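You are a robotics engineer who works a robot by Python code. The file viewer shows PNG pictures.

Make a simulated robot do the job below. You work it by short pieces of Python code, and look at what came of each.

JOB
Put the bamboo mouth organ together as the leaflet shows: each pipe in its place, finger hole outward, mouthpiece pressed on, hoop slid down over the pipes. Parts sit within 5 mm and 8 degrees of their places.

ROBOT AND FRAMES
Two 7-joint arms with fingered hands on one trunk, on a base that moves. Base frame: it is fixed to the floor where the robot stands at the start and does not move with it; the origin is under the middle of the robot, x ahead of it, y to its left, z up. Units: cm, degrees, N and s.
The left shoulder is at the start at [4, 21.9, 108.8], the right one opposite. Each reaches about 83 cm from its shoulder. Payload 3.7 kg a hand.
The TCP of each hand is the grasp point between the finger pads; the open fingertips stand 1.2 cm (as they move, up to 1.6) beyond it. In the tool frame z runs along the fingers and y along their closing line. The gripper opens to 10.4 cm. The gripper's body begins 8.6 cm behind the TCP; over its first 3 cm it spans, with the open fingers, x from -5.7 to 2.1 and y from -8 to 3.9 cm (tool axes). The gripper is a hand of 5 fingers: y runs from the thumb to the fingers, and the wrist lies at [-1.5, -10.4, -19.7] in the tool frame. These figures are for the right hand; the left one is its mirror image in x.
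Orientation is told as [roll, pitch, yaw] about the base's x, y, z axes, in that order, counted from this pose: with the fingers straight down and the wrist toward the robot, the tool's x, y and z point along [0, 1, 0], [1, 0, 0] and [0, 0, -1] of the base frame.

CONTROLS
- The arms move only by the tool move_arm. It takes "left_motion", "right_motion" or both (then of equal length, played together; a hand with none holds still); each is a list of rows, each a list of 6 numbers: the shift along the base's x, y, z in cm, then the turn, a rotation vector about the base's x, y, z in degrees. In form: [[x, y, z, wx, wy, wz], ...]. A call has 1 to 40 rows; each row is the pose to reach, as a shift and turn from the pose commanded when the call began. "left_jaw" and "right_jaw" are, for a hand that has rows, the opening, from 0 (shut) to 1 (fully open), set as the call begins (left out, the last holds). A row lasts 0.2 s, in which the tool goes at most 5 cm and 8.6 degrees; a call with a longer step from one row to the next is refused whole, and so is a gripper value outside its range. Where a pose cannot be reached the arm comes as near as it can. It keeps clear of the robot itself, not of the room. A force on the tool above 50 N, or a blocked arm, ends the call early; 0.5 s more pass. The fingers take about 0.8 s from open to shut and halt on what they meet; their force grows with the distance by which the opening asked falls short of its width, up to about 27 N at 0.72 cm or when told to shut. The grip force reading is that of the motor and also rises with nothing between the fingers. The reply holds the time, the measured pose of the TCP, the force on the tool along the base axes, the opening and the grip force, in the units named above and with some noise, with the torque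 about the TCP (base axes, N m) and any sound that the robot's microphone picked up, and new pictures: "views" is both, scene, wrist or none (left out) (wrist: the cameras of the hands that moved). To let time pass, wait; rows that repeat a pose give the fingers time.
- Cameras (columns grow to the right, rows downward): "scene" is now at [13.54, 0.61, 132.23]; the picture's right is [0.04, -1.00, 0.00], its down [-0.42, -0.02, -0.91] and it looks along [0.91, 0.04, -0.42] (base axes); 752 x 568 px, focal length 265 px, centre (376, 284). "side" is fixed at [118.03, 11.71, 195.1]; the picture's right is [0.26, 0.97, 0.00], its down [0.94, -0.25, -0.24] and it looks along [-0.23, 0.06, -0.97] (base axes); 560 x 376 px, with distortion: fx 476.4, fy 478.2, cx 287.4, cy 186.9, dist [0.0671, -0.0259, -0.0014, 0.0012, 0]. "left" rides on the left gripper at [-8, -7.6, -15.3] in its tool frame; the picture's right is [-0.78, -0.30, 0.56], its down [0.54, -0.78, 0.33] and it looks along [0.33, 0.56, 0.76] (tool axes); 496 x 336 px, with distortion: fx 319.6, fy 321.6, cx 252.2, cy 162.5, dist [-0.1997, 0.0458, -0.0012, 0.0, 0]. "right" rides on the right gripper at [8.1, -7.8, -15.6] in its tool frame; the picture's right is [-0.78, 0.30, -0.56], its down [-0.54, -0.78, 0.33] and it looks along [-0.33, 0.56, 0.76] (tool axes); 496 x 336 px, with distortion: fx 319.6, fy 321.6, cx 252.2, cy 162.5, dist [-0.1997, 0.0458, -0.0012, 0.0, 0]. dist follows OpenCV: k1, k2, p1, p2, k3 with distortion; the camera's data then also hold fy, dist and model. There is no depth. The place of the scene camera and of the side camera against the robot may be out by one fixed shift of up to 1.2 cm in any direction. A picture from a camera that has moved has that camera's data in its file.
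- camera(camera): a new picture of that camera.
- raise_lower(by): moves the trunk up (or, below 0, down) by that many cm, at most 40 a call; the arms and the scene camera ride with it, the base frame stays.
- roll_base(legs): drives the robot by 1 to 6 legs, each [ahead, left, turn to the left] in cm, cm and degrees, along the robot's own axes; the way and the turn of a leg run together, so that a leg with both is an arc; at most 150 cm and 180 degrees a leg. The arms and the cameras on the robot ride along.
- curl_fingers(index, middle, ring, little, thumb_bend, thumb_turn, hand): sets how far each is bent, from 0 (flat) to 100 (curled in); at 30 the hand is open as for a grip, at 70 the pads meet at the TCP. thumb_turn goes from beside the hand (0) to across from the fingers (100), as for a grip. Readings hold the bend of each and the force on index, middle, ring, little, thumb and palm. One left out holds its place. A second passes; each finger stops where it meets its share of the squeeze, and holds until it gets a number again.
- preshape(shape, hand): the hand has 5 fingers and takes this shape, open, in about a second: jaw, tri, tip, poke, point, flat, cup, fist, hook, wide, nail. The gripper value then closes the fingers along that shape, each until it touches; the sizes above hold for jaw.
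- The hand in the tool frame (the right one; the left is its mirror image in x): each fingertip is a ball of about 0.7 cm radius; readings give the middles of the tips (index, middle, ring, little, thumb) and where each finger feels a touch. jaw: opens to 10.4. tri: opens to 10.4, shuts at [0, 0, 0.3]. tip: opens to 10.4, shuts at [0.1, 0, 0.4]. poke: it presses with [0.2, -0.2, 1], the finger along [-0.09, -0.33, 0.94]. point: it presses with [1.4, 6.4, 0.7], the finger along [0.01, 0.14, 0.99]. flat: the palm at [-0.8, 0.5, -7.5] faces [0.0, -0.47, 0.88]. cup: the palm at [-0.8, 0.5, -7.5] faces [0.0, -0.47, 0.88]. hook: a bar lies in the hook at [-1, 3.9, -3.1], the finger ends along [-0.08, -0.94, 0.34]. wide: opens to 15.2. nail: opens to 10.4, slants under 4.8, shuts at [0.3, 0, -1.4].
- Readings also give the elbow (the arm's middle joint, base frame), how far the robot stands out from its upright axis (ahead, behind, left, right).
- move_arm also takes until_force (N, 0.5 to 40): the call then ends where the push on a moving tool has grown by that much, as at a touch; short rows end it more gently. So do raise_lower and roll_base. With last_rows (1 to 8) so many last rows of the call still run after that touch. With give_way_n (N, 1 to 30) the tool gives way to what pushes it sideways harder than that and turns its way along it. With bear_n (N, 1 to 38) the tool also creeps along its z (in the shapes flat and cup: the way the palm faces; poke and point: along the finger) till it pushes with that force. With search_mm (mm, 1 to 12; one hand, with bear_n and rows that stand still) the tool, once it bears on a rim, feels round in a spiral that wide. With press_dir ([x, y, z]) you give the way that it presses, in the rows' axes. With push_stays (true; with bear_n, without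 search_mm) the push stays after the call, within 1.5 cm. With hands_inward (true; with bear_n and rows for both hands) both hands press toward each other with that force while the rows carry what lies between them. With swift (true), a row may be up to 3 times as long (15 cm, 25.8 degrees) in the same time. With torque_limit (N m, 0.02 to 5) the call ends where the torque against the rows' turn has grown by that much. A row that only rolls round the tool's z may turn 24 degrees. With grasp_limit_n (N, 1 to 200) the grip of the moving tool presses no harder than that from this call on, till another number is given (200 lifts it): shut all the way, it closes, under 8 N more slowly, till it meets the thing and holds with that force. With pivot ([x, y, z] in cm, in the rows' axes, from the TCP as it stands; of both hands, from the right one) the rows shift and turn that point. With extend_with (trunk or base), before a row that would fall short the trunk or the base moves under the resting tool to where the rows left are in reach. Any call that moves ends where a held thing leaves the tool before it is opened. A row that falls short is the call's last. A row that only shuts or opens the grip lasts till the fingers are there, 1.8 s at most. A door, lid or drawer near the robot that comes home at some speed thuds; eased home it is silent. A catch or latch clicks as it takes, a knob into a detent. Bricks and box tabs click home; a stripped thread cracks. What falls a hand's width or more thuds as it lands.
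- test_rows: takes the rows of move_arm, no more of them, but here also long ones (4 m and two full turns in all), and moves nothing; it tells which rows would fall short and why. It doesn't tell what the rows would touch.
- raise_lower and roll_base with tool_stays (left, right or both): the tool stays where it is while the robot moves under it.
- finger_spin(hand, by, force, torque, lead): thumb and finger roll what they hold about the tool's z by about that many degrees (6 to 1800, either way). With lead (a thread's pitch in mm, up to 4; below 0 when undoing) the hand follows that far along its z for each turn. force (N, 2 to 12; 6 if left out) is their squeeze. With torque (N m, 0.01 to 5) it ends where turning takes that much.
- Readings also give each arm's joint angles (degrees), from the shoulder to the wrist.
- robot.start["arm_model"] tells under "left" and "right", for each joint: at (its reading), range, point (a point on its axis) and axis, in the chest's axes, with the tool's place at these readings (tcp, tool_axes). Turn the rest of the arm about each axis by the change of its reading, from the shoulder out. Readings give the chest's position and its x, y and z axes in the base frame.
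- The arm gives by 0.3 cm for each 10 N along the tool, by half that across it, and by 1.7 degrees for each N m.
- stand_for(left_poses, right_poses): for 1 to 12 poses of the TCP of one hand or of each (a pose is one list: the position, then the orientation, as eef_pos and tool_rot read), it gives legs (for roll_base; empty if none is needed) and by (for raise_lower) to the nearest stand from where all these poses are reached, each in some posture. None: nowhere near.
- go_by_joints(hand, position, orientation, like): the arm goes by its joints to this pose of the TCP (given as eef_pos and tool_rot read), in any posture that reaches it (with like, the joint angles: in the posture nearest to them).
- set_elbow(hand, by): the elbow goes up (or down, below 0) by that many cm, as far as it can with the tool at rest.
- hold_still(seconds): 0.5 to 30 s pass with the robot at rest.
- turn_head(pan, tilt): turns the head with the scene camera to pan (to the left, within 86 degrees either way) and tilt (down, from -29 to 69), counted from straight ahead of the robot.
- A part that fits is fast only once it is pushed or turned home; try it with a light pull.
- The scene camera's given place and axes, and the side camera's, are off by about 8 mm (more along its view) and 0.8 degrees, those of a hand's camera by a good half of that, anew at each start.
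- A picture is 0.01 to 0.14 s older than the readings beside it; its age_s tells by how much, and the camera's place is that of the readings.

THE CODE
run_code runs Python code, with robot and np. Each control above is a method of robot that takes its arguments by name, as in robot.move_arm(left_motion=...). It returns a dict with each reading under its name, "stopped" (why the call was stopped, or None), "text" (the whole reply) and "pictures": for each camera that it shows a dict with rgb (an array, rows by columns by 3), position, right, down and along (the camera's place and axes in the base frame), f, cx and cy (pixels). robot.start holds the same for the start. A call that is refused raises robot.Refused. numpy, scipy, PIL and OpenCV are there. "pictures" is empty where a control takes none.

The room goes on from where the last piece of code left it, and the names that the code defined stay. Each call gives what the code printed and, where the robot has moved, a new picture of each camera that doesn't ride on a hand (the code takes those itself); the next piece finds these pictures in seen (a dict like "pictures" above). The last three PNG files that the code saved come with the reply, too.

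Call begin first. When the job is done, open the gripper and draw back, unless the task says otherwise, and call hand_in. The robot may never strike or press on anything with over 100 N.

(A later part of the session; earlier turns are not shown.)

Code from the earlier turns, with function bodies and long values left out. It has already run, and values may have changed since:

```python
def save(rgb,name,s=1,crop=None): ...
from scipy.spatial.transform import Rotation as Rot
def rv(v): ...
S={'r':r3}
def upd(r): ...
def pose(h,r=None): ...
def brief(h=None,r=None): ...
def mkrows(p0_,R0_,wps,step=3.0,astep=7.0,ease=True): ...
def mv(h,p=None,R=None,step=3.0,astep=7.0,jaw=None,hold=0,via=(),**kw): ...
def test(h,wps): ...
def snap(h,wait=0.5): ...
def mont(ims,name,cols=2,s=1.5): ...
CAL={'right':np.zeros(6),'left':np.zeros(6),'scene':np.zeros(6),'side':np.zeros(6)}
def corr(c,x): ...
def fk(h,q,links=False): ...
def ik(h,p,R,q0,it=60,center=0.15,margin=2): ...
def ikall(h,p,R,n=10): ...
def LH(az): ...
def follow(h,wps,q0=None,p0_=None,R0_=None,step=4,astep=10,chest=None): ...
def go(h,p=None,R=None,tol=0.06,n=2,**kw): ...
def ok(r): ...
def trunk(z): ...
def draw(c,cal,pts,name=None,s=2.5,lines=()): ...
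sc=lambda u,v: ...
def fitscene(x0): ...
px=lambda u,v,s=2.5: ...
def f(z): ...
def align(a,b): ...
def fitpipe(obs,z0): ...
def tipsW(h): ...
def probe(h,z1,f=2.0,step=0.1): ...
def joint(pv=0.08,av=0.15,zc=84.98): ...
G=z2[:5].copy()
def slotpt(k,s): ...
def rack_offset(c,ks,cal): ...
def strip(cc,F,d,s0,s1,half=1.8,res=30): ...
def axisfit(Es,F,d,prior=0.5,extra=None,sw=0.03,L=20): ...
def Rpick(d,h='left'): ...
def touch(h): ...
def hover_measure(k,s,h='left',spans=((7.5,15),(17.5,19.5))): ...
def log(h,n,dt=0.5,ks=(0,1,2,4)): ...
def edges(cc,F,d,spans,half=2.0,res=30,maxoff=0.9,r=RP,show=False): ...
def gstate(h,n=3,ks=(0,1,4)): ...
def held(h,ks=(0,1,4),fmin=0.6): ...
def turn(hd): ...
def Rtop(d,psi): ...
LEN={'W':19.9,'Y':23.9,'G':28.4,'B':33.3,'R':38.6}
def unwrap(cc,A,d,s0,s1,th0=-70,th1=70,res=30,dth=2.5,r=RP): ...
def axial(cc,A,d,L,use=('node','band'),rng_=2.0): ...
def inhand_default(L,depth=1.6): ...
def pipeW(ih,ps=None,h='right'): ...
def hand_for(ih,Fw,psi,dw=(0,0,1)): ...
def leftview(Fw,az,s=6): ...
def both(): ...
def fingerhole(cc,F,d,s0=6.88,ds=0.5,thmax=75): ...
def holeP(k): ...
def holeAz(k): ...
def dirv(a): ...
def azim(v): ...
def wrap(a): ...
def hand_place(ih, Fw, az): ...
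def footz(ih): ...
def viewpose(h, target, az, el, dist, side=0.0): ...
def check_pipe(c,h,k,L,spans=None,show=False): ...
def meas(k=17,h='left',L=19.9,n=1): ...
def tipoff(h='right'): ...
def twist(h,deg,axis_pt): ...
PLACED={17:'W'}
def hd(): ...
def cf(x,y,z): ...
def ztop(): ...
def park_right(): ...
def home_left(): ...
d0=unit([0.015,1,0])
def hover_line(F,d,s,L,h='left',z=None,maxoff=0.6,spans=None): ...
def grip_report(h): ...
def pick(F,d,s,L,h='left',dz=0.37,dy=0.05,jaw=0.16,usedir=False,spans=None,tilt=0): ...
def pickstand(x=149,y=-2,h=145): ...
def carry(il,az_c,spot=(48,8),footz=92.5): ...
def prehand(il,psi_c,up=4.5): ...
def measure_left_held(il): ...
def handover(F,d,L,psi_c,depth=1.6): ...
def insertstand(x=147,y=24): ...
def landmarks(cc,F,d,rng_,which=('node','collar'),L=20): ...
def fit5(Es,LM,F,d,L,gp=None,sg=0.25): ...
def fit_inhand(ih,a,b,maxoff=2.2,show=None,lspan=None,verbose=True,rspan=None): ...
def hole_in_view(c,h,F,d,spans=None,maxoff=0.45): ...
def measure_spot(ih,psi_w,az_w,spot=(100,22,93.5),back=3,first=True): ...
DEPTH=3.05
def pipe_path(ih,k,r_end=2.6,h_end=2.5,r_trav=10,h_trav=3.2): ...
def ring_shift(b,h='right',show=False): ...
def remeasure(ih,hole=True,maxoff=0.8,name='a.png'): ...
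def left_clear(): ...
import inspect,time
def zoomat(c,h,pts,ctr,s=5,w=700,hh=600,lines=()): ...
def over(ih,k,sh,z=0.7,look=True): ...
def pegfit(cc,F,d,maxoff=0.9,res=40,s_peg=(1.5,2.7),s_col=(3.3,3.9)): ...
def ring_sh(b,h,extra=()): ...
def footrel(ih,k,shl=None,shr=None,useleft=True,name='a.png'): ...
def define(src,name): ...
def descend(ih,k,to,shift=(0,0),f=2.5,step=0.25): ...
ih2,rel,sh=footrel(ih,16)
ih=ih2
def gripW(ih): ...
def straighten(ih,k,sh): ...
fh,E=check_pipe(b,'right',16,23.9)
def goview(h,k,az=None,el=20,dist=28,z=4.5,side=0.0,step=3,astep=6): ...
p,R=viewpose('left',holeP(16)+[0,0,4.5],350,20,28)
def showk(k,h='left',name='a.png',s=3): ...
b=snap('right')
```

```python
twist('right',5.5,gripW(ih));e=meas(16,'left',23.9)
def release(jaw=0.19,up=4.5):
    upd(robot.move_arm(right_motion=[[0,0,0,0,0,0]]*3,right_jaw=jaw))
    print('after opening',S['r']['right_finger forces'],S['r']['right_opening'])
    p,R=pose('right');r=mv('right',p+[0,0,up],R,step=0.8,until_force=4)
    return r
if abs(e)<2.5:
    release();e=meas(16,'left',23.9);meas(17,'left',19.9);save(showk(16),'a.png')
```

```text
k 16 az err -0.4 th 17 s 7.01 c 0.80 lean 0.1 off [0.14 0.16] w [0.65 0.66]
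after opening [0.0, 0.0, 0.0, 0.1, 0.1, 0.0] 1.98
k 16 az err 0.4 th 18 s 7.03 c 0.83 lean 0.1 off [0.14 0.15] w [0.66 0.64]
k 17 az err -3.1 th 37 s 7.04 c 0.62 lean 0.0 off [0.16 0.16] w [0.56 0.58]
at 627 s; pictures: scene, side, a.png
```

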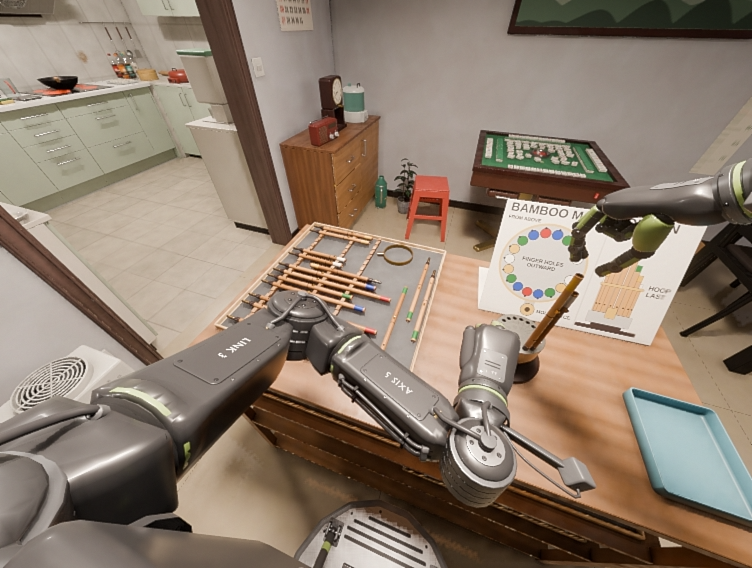

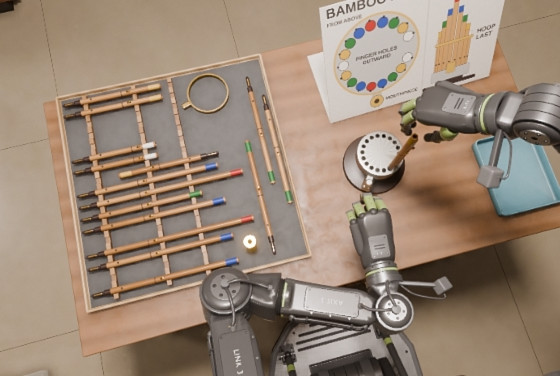

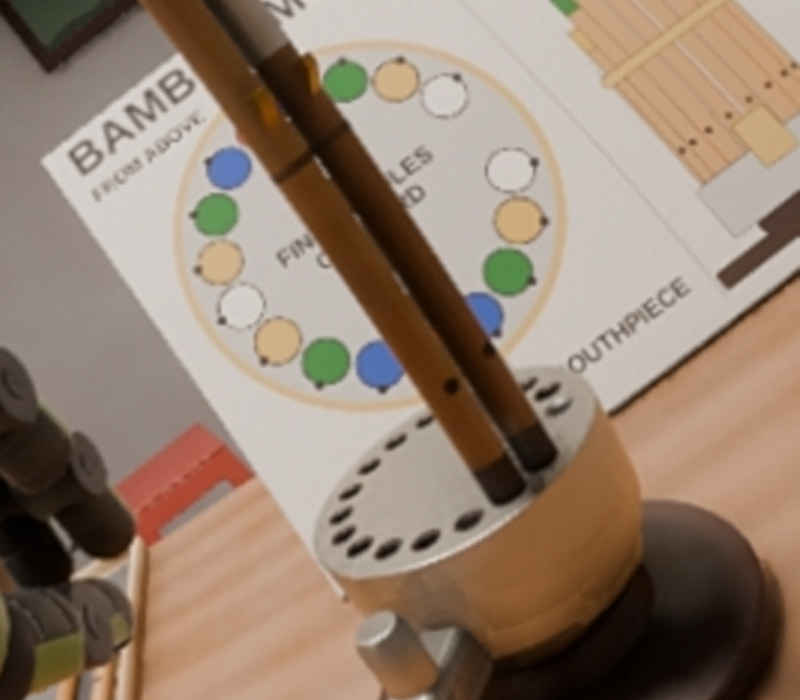

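```python
PLACED[16]='Y'
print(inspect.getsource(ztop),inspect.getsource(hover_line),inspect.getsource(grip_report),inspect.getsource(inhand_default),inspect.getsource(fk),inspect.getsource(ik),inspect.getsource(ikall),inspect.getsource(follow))
park_right();home_left();pickstand()
brief();print(S['r']['trunk travel left (down, up)'])
print(robot.start['arm_model']['left'])
```

```text
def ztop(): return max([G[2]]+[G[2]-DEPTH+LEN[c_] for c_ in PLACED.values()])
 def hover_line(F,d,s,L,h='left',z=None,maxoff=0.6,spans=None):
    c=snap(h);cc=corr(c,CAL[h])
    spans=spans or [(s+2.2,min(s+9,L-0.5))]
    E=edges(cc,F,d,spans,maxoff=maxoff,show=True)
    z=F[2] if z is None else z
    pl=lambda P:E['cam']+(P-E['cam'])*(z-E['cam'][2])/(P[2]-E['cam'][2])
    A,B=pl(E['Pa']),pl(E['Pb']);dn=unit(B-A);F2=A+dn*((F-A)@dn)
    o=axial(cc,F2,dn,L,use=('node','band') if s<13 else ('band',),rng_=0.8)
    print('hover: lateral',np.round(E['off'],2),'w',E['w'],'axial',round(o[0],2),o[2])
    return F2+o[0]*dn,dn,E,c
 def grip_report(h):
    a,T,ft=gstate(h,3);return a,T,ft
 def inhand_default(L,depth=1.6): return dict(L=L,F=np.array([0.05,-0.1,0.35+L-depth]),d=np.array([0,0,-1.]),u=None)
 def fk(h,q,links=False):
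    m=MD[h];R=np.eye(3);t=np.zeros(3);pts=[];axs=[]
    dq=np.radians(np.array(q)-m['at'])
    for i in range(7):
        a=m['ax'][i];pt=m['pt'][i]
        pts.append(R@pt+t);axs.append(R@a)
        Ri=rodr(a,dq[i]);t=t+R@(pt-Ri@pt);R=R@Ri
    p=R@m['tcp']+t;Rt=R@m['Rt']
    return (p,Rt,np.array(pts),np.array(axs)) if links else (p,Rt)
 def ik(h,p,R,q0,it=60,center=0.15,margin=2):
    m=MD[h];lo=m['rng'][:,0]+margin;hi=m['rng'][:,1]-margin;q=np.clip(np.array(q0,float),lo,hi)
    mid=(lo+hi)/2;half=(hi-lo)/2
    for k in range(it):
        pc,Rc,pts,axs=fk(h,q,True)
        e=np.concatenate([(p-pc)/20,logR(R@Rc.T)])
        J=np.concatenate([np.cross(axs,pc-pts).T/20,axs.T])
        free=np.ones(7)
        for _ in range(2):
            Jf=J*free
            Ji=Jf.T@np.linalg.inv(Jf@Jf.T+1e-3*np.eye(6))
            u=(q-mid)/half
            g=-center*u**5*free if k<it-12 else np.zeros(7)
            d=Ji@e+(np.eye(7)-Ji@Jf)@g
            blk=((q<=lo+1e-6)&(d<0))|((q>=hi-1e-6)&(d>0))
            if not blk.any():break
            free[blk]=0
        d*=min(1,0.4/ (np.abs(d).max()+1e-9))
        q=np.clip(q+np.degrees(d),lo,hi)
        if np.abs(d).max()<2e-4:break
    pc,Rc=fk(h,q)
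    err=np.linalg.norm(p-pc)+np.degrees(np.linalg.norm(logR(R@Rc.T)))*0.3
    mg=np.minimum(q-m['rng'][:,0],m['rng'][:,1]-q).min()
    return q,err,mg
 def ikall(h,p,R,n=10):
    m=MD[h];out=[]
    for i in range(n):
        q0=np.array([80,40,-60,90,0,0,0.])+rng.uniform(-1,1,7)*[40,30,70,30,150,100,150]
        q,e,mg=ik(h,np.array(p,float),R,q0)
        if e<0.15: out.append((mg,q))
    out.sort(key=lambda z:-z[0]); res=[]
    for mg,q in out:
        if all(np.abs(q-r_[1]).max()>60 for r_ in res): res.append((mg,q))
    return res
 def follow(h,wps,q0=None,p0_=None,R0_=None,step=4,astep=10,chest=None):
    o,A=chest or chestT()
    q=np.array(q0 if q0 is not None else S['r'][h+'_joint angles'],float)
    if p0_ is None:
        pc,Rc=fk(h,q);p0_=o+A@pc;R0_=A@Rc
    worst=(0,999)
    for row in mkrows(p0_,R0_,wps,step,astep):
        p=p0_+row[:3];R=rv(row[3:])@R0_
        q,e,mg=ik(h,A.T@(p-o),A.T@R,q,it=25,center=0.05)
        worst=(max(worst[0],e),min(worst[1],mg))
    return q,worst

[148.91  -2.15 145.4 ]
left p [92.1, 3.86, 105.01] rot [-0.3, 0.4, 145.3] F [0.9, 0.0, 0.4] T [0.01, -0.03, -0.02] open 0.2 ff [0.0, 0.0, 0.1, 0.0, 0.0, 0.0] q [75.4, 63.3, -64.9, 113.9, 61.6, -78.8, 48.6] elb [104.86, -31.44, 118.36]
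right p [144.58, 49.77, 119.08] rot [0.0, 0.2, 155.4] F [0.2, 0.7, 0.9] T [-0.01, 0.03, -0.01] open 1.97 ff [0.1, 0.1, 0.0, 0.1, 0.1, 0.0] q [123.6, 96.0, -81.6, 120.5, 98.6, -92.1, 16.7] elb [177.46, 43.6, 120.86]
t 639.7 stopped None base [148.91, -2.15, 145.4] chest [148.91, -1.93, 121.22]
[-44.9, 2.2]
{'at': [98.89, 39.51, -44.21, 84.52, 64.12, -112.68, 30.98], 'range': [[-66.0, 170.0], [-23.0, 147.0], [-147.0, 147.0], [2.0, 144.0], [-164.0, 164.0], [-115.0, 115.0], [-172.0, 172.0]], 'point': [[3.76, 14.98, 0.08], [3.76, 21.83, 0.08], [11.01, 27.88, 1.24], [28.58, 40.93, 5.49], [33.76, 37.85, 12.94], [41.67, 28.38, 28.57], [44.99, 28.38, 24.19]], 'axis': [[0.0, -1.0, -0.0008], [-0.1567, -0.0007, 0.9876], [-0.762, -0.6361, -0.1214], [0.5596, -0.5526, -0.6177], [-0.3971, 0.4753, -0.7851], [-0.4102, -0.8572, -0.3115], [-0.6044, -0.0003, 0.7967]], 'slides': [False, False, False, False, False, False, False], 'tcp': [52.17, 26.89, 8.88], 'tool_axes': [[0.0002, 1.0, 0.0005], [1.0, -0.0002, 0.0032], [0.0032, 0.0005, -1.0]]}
at 640 s; pictures: scene, side
```

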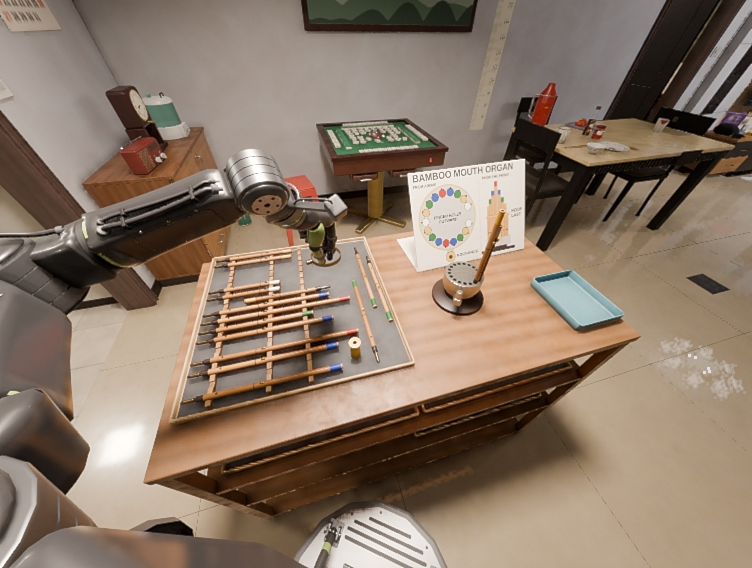

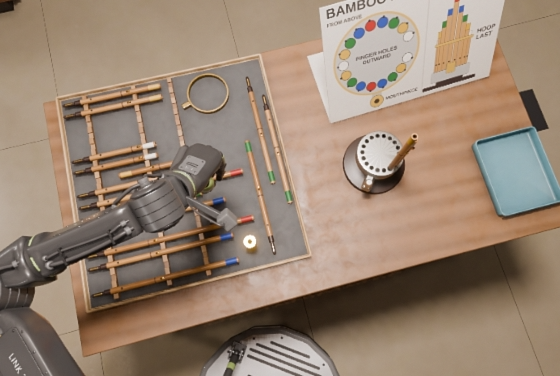

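```python
L=LEN['W']
il=pick(slotpt(5,0),d0,11,L,dy=-0.15)
```

```text
hover: lateral [0.06 0.05] w [0.64 0.65] axial -0.07 {'node': -0.1, 'band': 0.02}
at [-0.04 -0.08 -0.05] [0.0, 0.1, 0.0, 0.0, 4.0, 0.1] 1.68
655.7 z 84.4 F [-0.27 -0.25  0.19] ff [2.2, 1.8, 0.0, 0.0, 3.6, 0.0] tipz [0.41 0.47 0.28] tipy [ 1.07  1.12 -1.32] touchz [0.3  0.31 0.29] ang [-11. -16.   1.] o 0.9
660.6 z 85.03 F [ 0.03  0.19 -0.27] ff [1.2, 1.1, 0.0, 0.0, 2.2, 0.0] tipz [0.4  0.45 0.33] tipy [ 1.06  1.05 -1.37] touchz [0.41 0.33 0.29] ang [  1. -13.  -3.] o 1.06
in hand: off at grip 0.06 [-0.   -0.23]
at 661 s; pictures: scene, side, a.png
```

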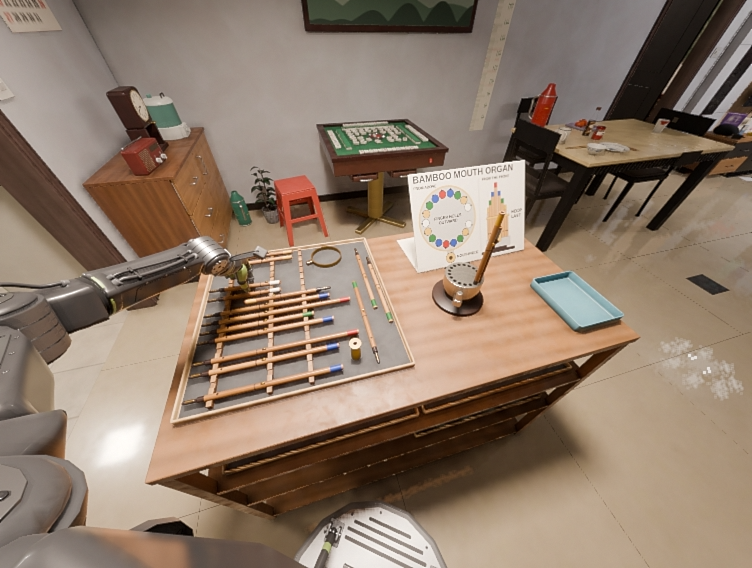

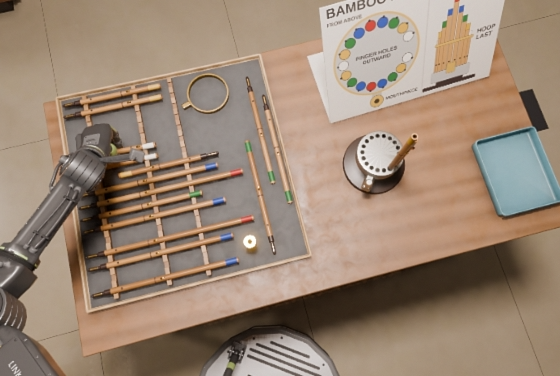

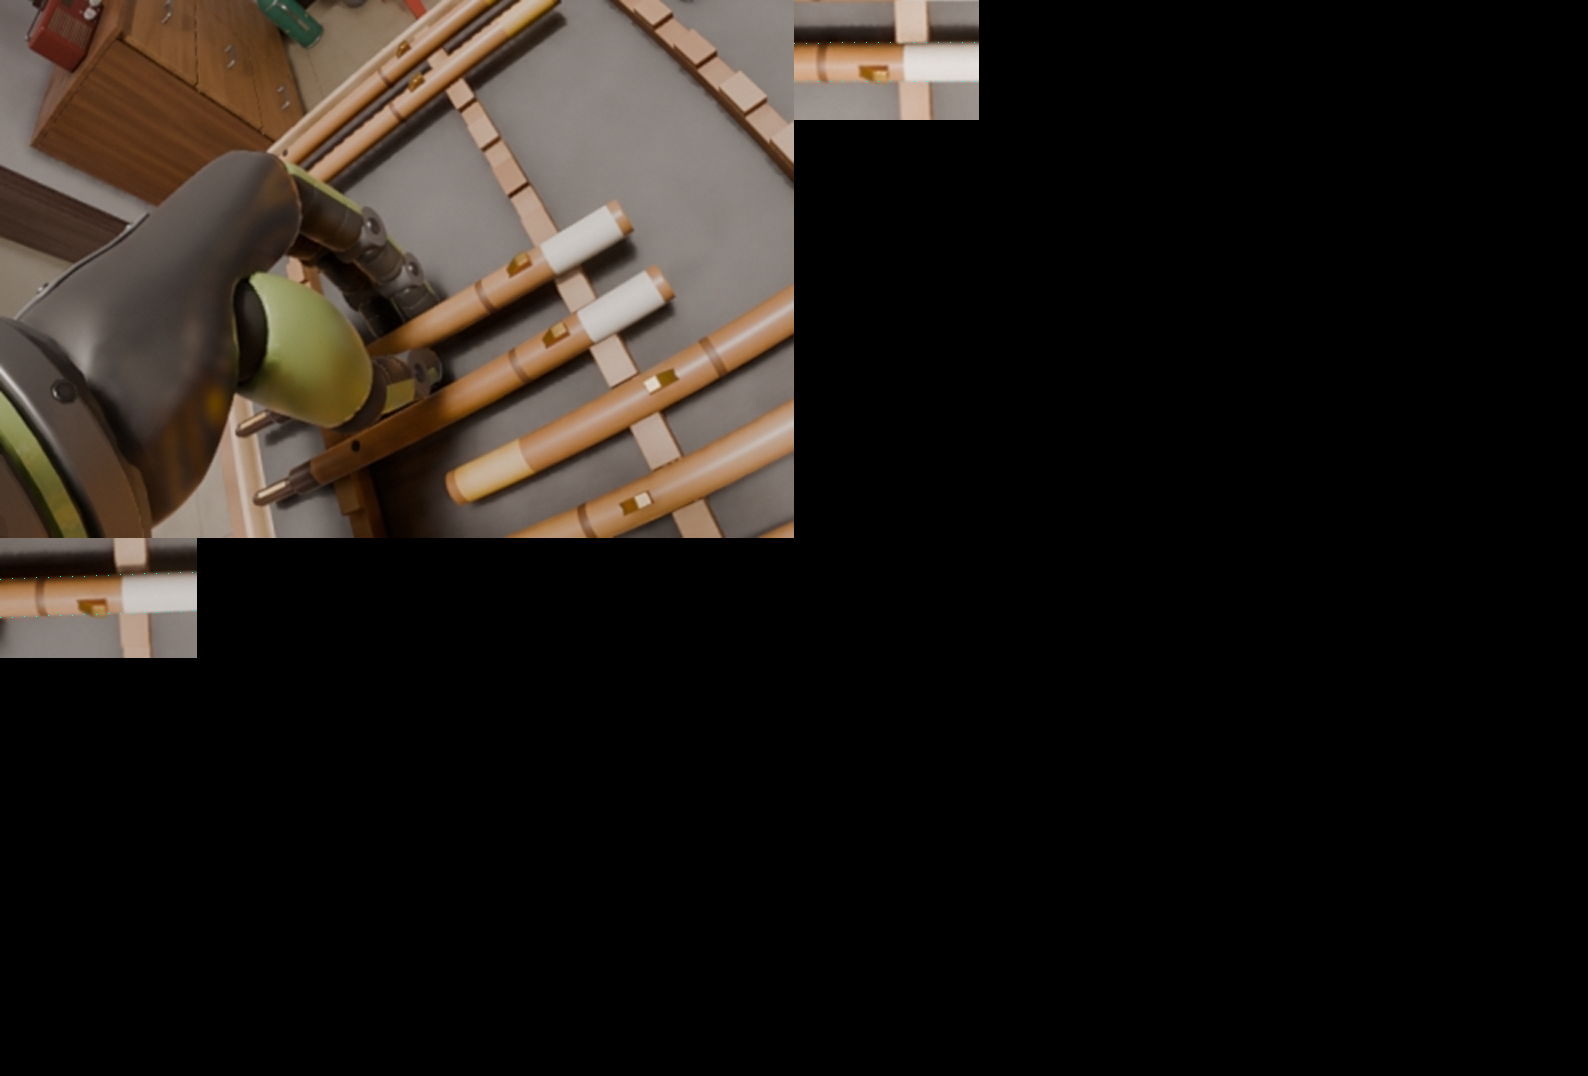

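```python
for i in range(3):
    upd(robot.hold_still(seconds=1.5));gstate('left',2)
print(S['r']['text'][:1500])
```

```text
663.6 z 85.03 F [ 0.27  0.25 -0.11] ff [1.4, 1.4, 0.0, 0.0, 3.0, 0.0] tipz [0.39 0.25 0.24] tipy [ 1.07  1.16 -1.31] touchz [0.37 0.27 0.32] ang [-2.  2.  7.] o 0.98
666.1 z 85.03 F [ 0.1  -0.11 -0.25] ff [1.5, 1.3, 0.0, 0.0, 3.1, 0.0] tipz [0.39 0.25 0.24] tipy [ 1.07  1.16 -1.31] touchz [0.39 0.28 0.28] ang [-1.  2.  3.] o 0.98
668.7 z 85.03 F [-0.29 -0.11 -0.29] ff [1.0, 0.7, 0.0, 0.0, 1.8, 0.0] tipz [0.48 0.36 0.3 ] tipy [ 1.03  1.06 -1.44] touchz [0.4 0.4 0.3] ang [-8.  4.  0.] o 0.98
t: 668.7
left_eef_pos: [73.56, -18.4, 85.03]
left_tool_rot: [0.2, -0.3, 179.3]
left_contact_force: [-0.2, 0.0, -0.5]
left_mean force: [-0.27, -0.07, -0.25]
left_torque: [-0.02, 0.0, 0.0]
left_opening: 0.98
left_grasp_force: 1.2
left_shape: tri
left_bend: [67.0, 67.0, 97.0, 98.0, 66.0, 100.0]
left_finger forces: [1.0, 0.7, 0.0, 0.0, 1.8, 0.0]
left_fingertips: [[-0.97, 1.03, 0.48], [0.83, 1.06, 0.36], [2.46, -0.67, -5.95], [3.58, -0.82, -6.53], [0.06, -1.44, 0.3]]
left_touch: [[-0.87, 0.48, 0.39], [0.89, 0.45, 0.42], -, -, [-0.03, -0.65, 0.32]]
left_joint angles: [51.8, 68.2, -68.1, 71.4, 51.0, -45.0, 52.4]
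left_elbow: [107.83, -35.0, 113.56]
right_eef_pos: [144.63, 49.93, 119.14]
right_tool_rot: [-0.1, 0.2, 155.4]
right_contact_force: [0.9, -0.4, -0.4]
right_mean force: [0.08, 0.4, 0.25]
right_torque: [0.0, 0.0, 0.01]
right_opening: 1.97
right_grasp_force: 0.1
right_shape: tri
right_bend: [63.0, 63.0, 95.0, 96.0, 62.0, 100.0]
right_finger forces: [0.0, 0.1, 0.1, 0.0, 0.0, 0.0]
right_fingertips: [[0.73, 1.66, 0.43], [-0.77, 1.68, 0.41], [-2.52, -0.69, -5.49], [-3.59, -0.78, -6.09], [-0.04, -1.8, 0.33]]
right_joint angles: [123.4, 96.5, -82.0, 121.0, 98.4, -91.6, 16.6]
right_elbow: [177.99, 43.43, 121.04]
trunk travel left (down, up): [-44.9, 2.2]
robot x, y, heading: [148.91, -2.15, 145.4]
stands out: [56.9, 30.4, 62.9, 59.9]
chest position: [149.02, -1.98, 121.56]
chest axes: [[-0.8212, 0.5706, -0.0011], [-0.5706, -0.8212, -0.0002], [-0.0011, 0.0004, 1.0]]
head pan, tilt: [20.
at 669 s; pictures: scene, side
```

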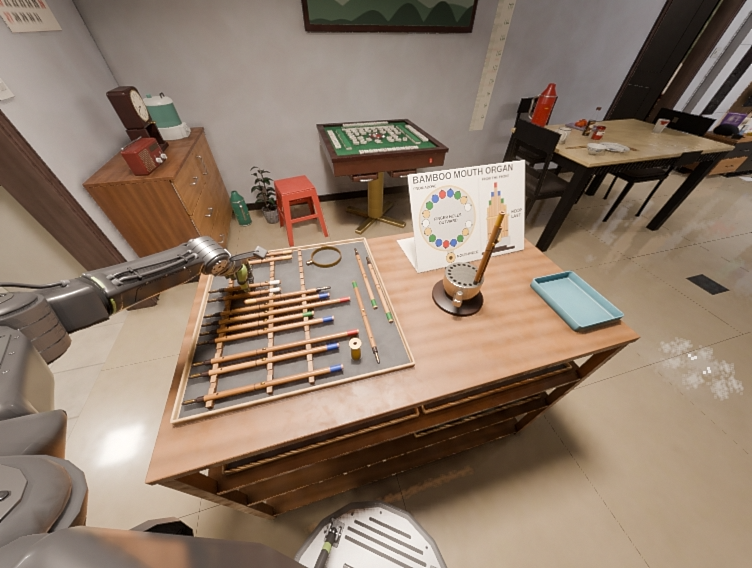

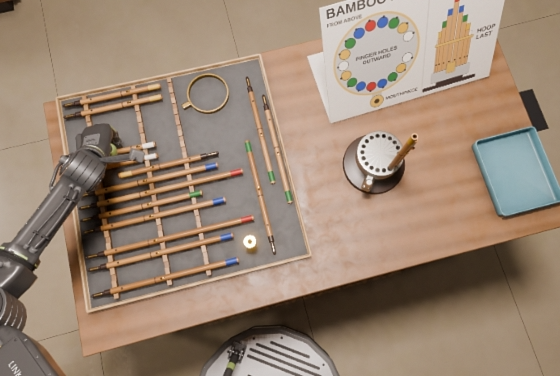

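```python
upd(robot.move_arm(left_motion=[[0,0,0,0,0,0]]*3,left_jaw=0.05,grasp_limit_n=5))
for i in range(3):
    gstate('left',2);upd(robot.hold_still(seconds=1.5))
```

```text
670.5 z 85.03 F [-0.15 -0.01  0.03] ff [2.5, 2.2, 0.0, 0.1, 4.8, 0.1] tipz [0.36 0.34 0.25] tipy [ 1.06  1.11 -1.24] touchz [0.41 0.31 0.32] ang [ 6. -4.  7.] o 0.84
673.1 z 85.03 F [-0.13 -0.04 -0.15] ff [2.5, 2.3, 0.0, 0.1, 4.8, 0.0] tipz [0.36 0.34 0.25] tipy [ 1.06  1.11 -1.24] touchz [0.42 0.31 0.29] ang [ 6. -3.  4.] o 0.84
675.6 z 85.03 F [ 0.2   0.01 -0.19] ff [3.0, 2.2, 0.0, 0.0, 5.1, 0.0] tipz [0.62 0.35 0.32] tipy [ 1.02  1.08 -1.27] touchz [0.36 0.27 0.32] ang [-28. -10.   0.] o 0.71
at 677 s; pictures: scene, side
```

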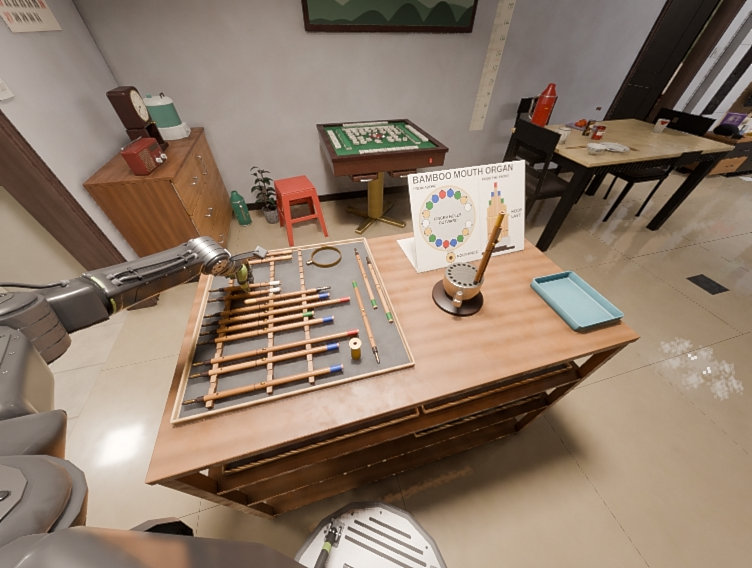

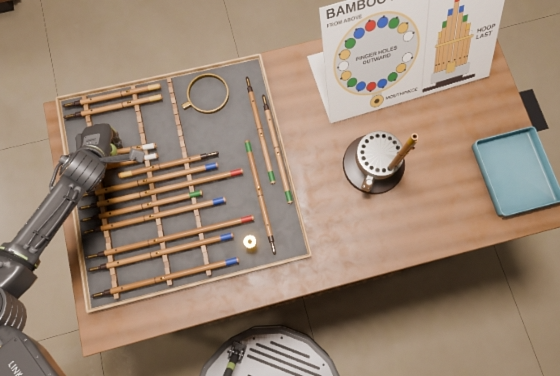

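```python
for i in range(4):
    gstate('left',2);upd(robot.hold_still(seconds=1.0))
c=snap('left');Fw,dw=pipeW(il,h='left');s=11
E2=edges(corr(c,CAL['left']),Fw,dw,[(s+1.8,min(s+9,L-0.5))],maxoff=0.9,show=True);print(E2['off'])
save(c['rgb'],'a.png',1.6)
```

```text
678.1 z 85.03 F [-0.01  0.36 -0.14] ff [3.2, 1.8, 0.0, 0.0, 5.0, 0.1] tipz [0.36 0.35 0.32] tipy [ 0.98  1.08 -1.27] touchz [0.45 0.29 0.33] ang [11. -5.  1.] o 0.78
680.1 z 85.03 F [-0.06 -0.33 -0.07] ff [3.1, 1.8, 0.0, 0.0, 5.1, 0.0] tipz [0.36 0.35 0.32] tipy [ 0.98  1.08 -1.27] touchz [0.32 0.25 0.29] ang [ -4. -10.  -3.] o 0.78
682.1 z 85.03 F [-0.27  0.17 -0.13] ff [3.2, 1.7, 0.0, 0.1, 5.0, 0.0] tipz [0.36 0.35 0.32] tipy [ 0.98  1.08 -1.27] touchz [0.42 0.27 0.36] ang [ 7. -7.  4.] o 0.78
684.2 z 85.03 F [ 0.15  0.07 -0.17] ff [3.2, 1.9, 0.1, 0.0, 5.0, 0.0] tipz [0.36 0.35 0.32] tipy [ 0.98  1.08 -1.27] touchz [0.4  0.32 0.24] ang [ 4. -4. -8.] o 0.78
(np.float64(-0.06899999999999928), np.float64(-0.3499999999999996))
at 686 s; pictures: scene, side, a.png
```

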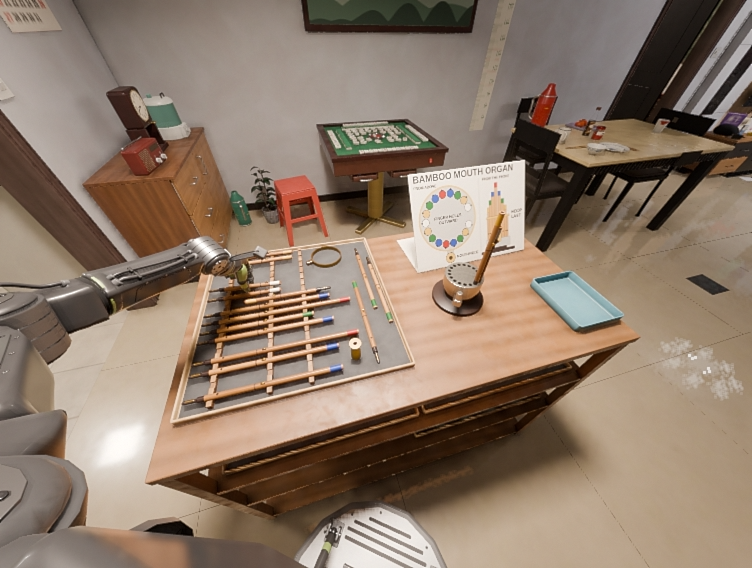

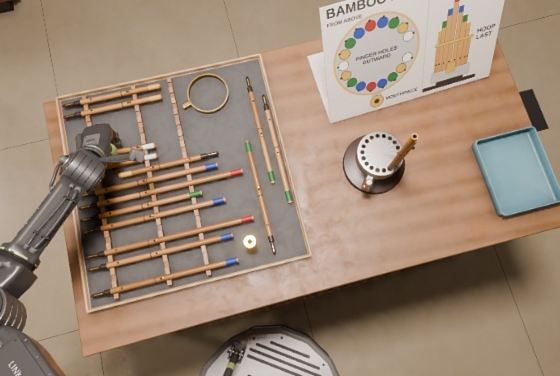

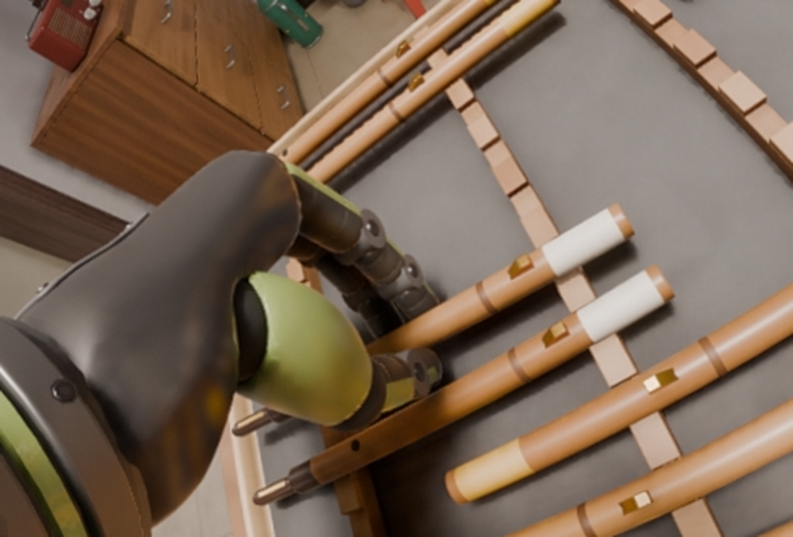

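```python
carry(il,134)
psi_c=-52
F,d=prehand(il,psi_c)
print(F,d)
```

```text
695.2 z 103.55 F [-0.04 -0.05  0.01] ff [2.6, 2.4, 0.1, 0.0, 5.0, 0.1] tipz [0.46 0.27 0.33] tipy [ 1.12  1.17 -1.31] touchz [0.4  0.35 0.29] ang [-5.  7. -5.] o 0.97
[132.57, -21.4, 89.72] [-6.4, 7.2, -20.3, 127.5, -23.0, -32.1, 114.5]
top in left tool [-9.03 -0.27  0.32] res [ 0.1 -0.  -0.1 -0.1  0.  -0.2 -0.2  0.7 -0. ] ax {'node': 0.0, 'band': 0.08} [0.59 0.66] [0.61 0.63]
[104.4   18.71  92.59] [0.04 0.03 1.  ]
at 704 s; pictures: scene, side, a.png
```

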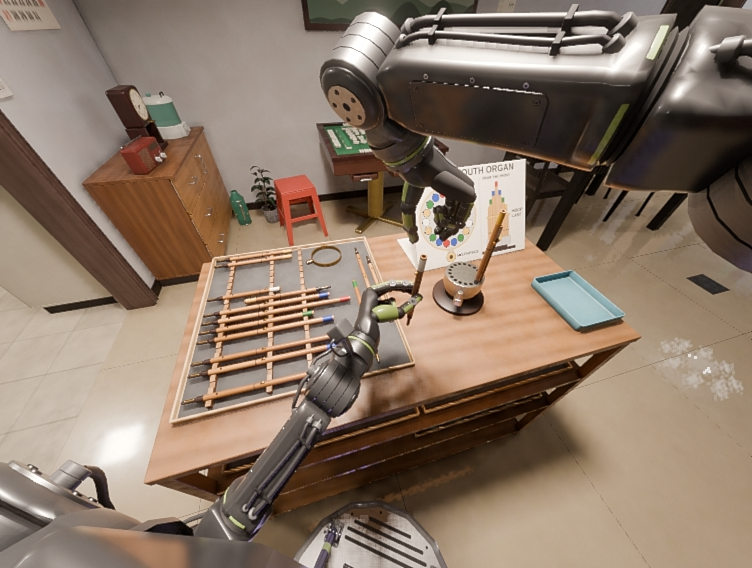

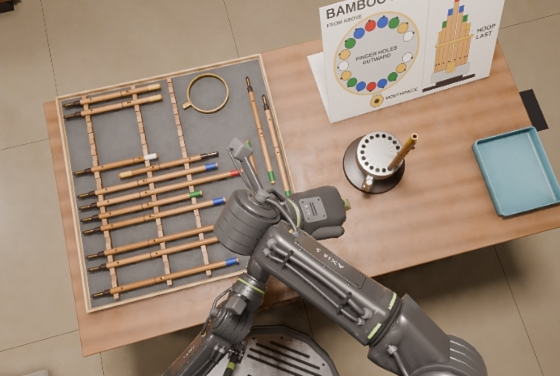

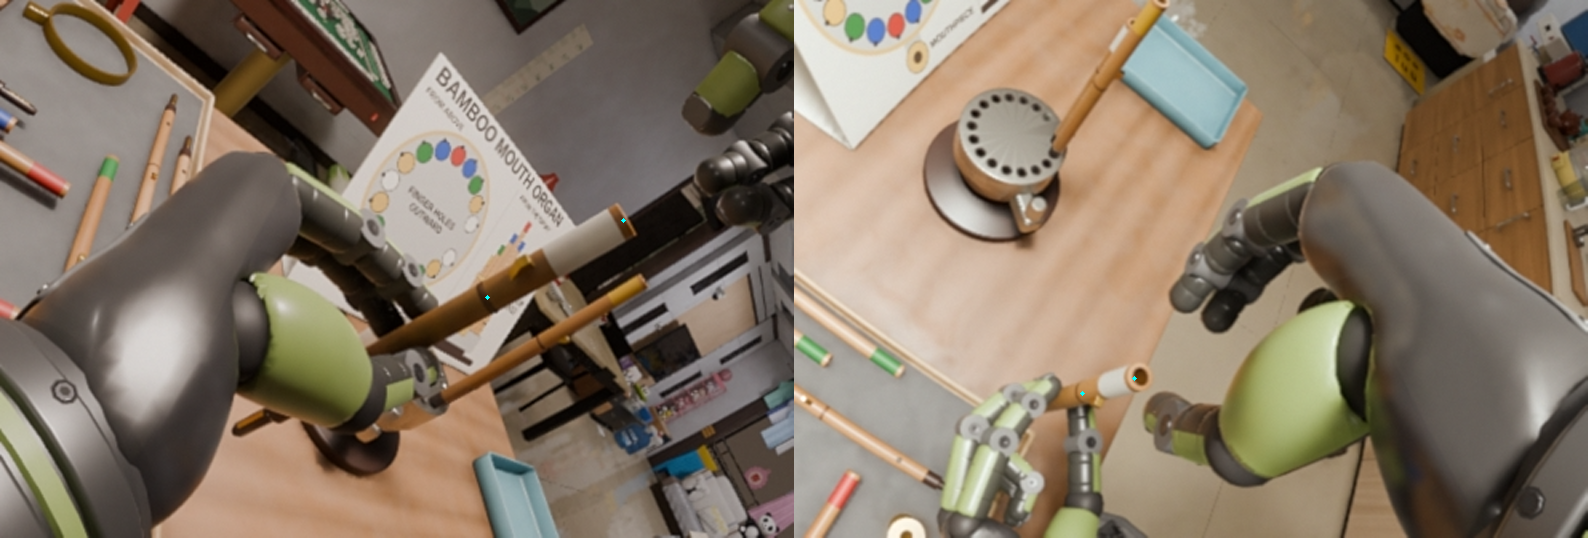

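```python
ih=handover(F,d,L,psi_c)
insertstand()
ih=measure_spot(ih,128,288)
```

```text
711.0 ff [1.7, 4.0, 0.1, 0.0, 4.0, 0.0] b [70, 68, 99, 100, 67, 100] tips [[0.74, 0.22], [0.93, 0.36], [-1.22, 0.32]] touch [[0.38, 0.43, 0.24], [-0.61, 0.49, 0.44], [-0.01, -0.61, 0.36]] g 3.9 o 0.52
716.6 ff [3.4, 8.1, 0.0, 0.0, 8.6, 0.0] b [70, 68, 100, 100, 67, 100] tips [[0.59, 0.3], [0.87, 0.39], [-1.07, 0.33]] touch [[0.4, 0.3, 0.39], [-0.66, 0.51, 0.39], [-0.1, -0.42, 0.31]] g 9.1 o 0.36
[ 147.46   23.   -179.7 ]
722.1 ff [3.1, 8.3, 0.1, 0.1, 7.5, 0.0] b [70, 68, 100, 100, 68, 100] tips [[0.61, 0.44], [0.88, 0.46], [-1.07, 0.33]] touch [[0.39, 0.34, 0.39], [-0.61, 0.51, 0.38], [-0.08, -0.45, 0.29]] g 8.3 o 0.25
F [ 0.15 -0.47 18.54] d [ -0.8   3.2 -99.9] tl [ 0.11  0.03 -0.03] res [-0.3  0.2  0.2 -0.2  0.1  0.  -0.2  0.2  0.4  0.9] LM [(14.3, 0.0), (4.3, 0.0), (14.3, 0.0), (4.3, -0.03)]
F [ 0.07 -0.4  18.64] d [ -1.4   3.2 -99.9] tl [-0.21 -0.17 -0.03] res [ 0.5 -0.3 -0.2  0.   0.1  0.  -0.  -0.2  0.6  1.8] LM [(14.3, 0.0), (4.3, 0.0), (14.3, 0.0), (4.3, 0.03)]
hole az 300.9 th -2 s 6.92 c 0.79 delta 172.7
at 730 s; pictures: scene, side, a.png
```

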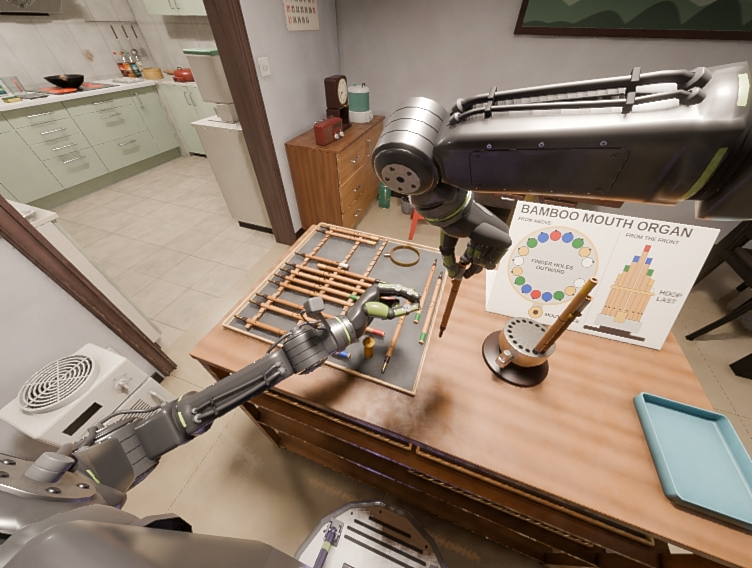

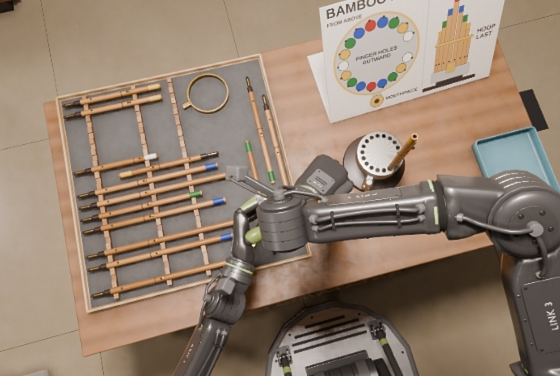

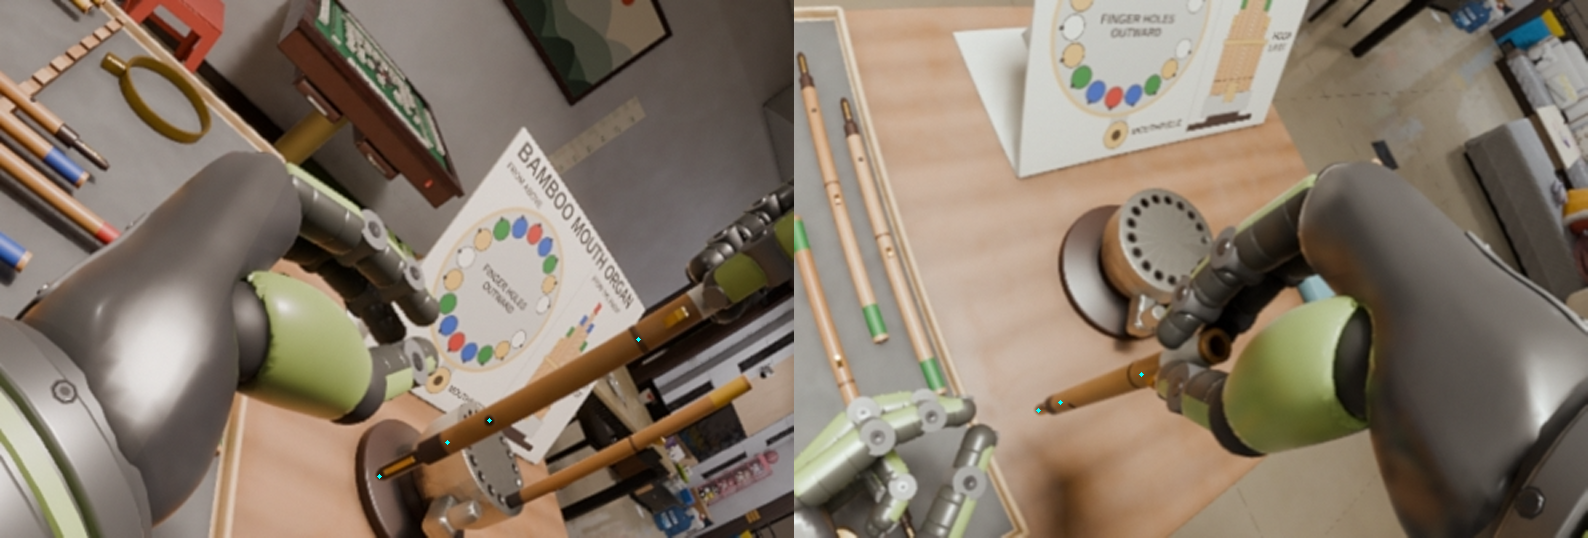

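```python
k=1
left_clear()
wps=pipe_path(ih,k)
t=test('right',wps);print(t['text'][:400])
q,w=follow('right',wps);print(q,w)
```

```text
every row is in reach
right fingertips at the last pose, as now bent (base frame): [[94.4, 46.4, 112.5], [92.8, 46.3, 112.4], [91.4, 48.1, 119.3], [90.3, 48.6, 119.8], [93.8, 48.1, 112.4]]
[ 94.05  49.2  -74.97  72.32 118.31 -84.45 -53.2 ] (np.float64(1.3152695932863315e-06), np.float64(15.128766351958276))
at 731 s; pictures: scene, side
```

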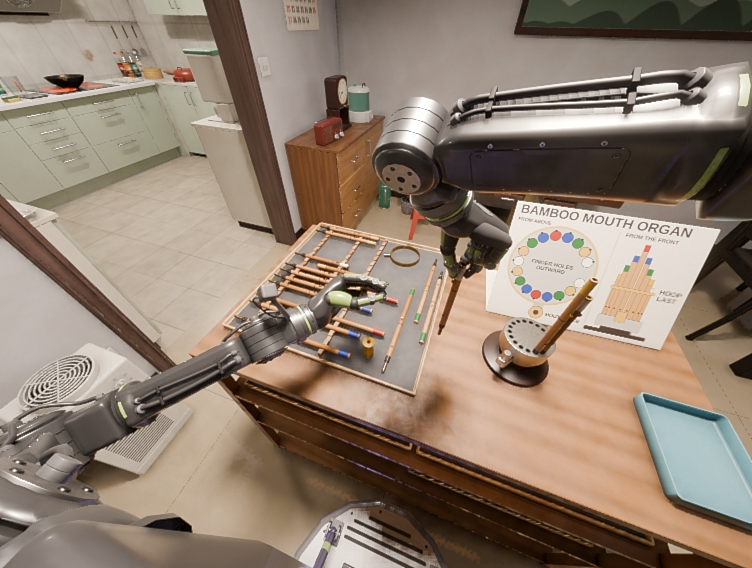

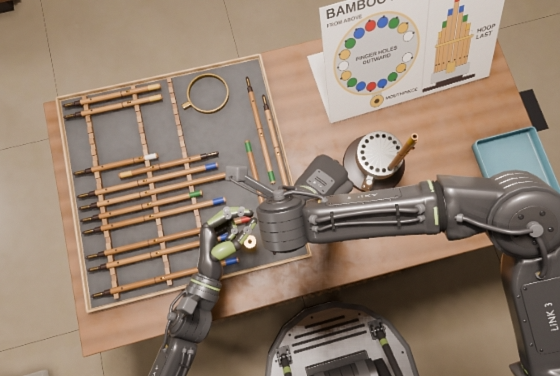

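```python
def handpts(h,p,R):
    sg=1 if h=='right' else -1
    P=[([0.6,0.7,0.4],0.9),([-1.1,0.7,0.4],0.9),([0,-0.8,0.3],0.9),([0.8,2.6,-1.5],1.1),([-1.1,2.8,-1.5],1.1),([1.0,3.2,-4.5],1.2),([-1.2,3.3,-4.5],1.2),([-3.3,2.5,-5],1.3),([-4.8,1.5,-5.5],1.3),([0,-2.8,-2.5],1.3),([0.3,-4.3,-6],2.0),([0.5,0,-8.5],2.2),([-3.8,0,-8.5],2.2),([-1.5,-3.5,-11],4.0),([-1.5,-7,-15],4.0),([-1.5,-10.4,-19.7],5.5),([8.1,-7.8,-15.6],2.6),([4,-9,-17],2.0)]
    X=np.array([[sg*a[0],a[1],a[2]] for a,r in P]);return p+X@R.T,np.array([r for a,r in P])
def seg_d(X,A,B):
    A=np.array(A,float);B=np.array(B,float);t=np.clip((X-A)@(B-A)/((B-A)@(B-A)),0,1);return np.linalg.norm(X-A-t[:,None]*(B-A),axis=1)
def clear_pts(X,r,extra=(),skip=()):
    out={}
    pl=[(holeP(k_),holeP(k_)+[0,0,LEN[c_]-DEPTH]) for k_,c_ in PLACED.items() if k_ not in skip]+list(extra)
    out['pipes']=min([(seg_d(X,A,B)-r-0.65).min() for A,B in pl]+[99])
    rr=np.linalg.norm(X[:,:2]-G[:2],axis=1);out['chest']=(np.hypot(np.clip(rr-7.8,0,None),np.clip(X[:,2]-94.8,0,None))-r).min()
    Y=X.copy();Y[:,1]=0;dl=np.minimum(seg_d(Y,[77.5,0,82],[63,0,109]),seg_d(Y,[55,0,82],[63,0,109]));dy=np.clip(np.abs(X[:,1]-53)-20,0,None)
    out['leaflet']=(np.hypot(dl,dy)-r).min()
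    dx=np.clip(np.abs(X[:,0]-85.25)-31.75,0,None);dy=np.clip(np.abs(X[:,1]-23.5)-58.5,0,None)
    out['table']=(np.sqrt(dx**2+dy**2+np.clip(X[:,2]-np.where(X[:,1]<21,87.6,84.5),0,None)**2)-r).min()
    return out
def clear_path(h,wps,extra=(),skip=()):
    p0,R0=pose(h);m={}
    for row in mkrows(p0,R0,wps,1.5,5):
        o=clear_pts(*handpts(h,p0+row[:3],rv(row[3:])@R0),extra=extra,skip=skip)
        for k_ in o: m[k_]=round(float(min(m.get(k_,99),o[k_])),1)
    return m
def goview(h,k,az=None,el=20,dist=28,z=4.5,side=0.0,step=3,astep=6,minc=2.0,dry=False):
    az=holeAz(k) if az is None else az
    ex=[(holeP(k),holeP(k)+[0,0,30])]
    while True:
        p,R=viewpose(h,holeP(k)+[0,0,z],az,el,dist,side)
        if min(clear_pts(*handpts(h,p,R),extra=ex).values())>minc or dist>45: break
        dist+=1
    p0,R0=pose(h);a0=azim(p0-G[:3]);a1=azim(p-G[:3]);da=wrap(a1-a0);r0=np.linalg.norm((p0-G[:3])[:2]);r1=np.linalg.norm((p-G[:3])[:2])
    n=int(abs(da)/25)+1;w=Rot.from_matrix(R@R0.T).as_rotvec(degrees=True);via=[]
    for i in range(1,n):
        t=i/n;q=G[:3]+max(r0*(1-t)+r1*t,15)*dirv(a0+da*t);q[2]=p0[2]*(1-t)+p[2]*t;via.append((q,rv(w*t)@R0))
    cl=clear_path(h,via+[(p,R)],ex);t=test(h,via+[(p,R)])['text'].split('\n')[0]
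    print('view',h,'az',az,'dist',dist,cl)
    if dry: print(t);return
    if min(cl.values())<minc-0.8: raise RuntimeError('no clearance')
    if not t.startswith('every'): raise RuntimeError(t)
    return ok(go(h,p,R,via=via,tol=0.6,step=step,astep=astep))
print(clear_path('right',wps))
ok(go('right',*wps[-1],via=wps[:-1],step=1.5,astep=4,tol=0.1))
log('right',1,ks=(0,1,4))
goview('left',1,az=278,el=28,dist=30,z=3)
ih,rel,sh=footrel(ih,1)
```

```text
{'pipes': 2.0, 'chest': 16.7, 'leaflet': 25.9, 'table': 26.5}
742.3 ff [2.7, 7.6, 0.1, 0.0, 7.9, 0.0] b [70, 69, 100, 100, 68, 100] tips [[0.72, 0.47], [0.79, 0.43], [-1.14, 0.28]] touch [[0.45, 0.42, 0.36], [-0.68, 0.55, 0.4], [-0.11, -0.44, 0.31]] g 8.1 o 0.34
view left az 278 dist 30 {'pipes': 9.4, 'chest': 4.0, 'leaflet': 13.6, 'table': 7.5}
rel [0.75 3.09 2.55] moved [0.1  0.34] shl [ 0.05 -0.23] 14 shr [ 0.04 -0.02] 10 peg -0.11 sc 5.7 lean [-0.22 -1.2 ]
at 749 s; pictures: scene, side, a.png
```

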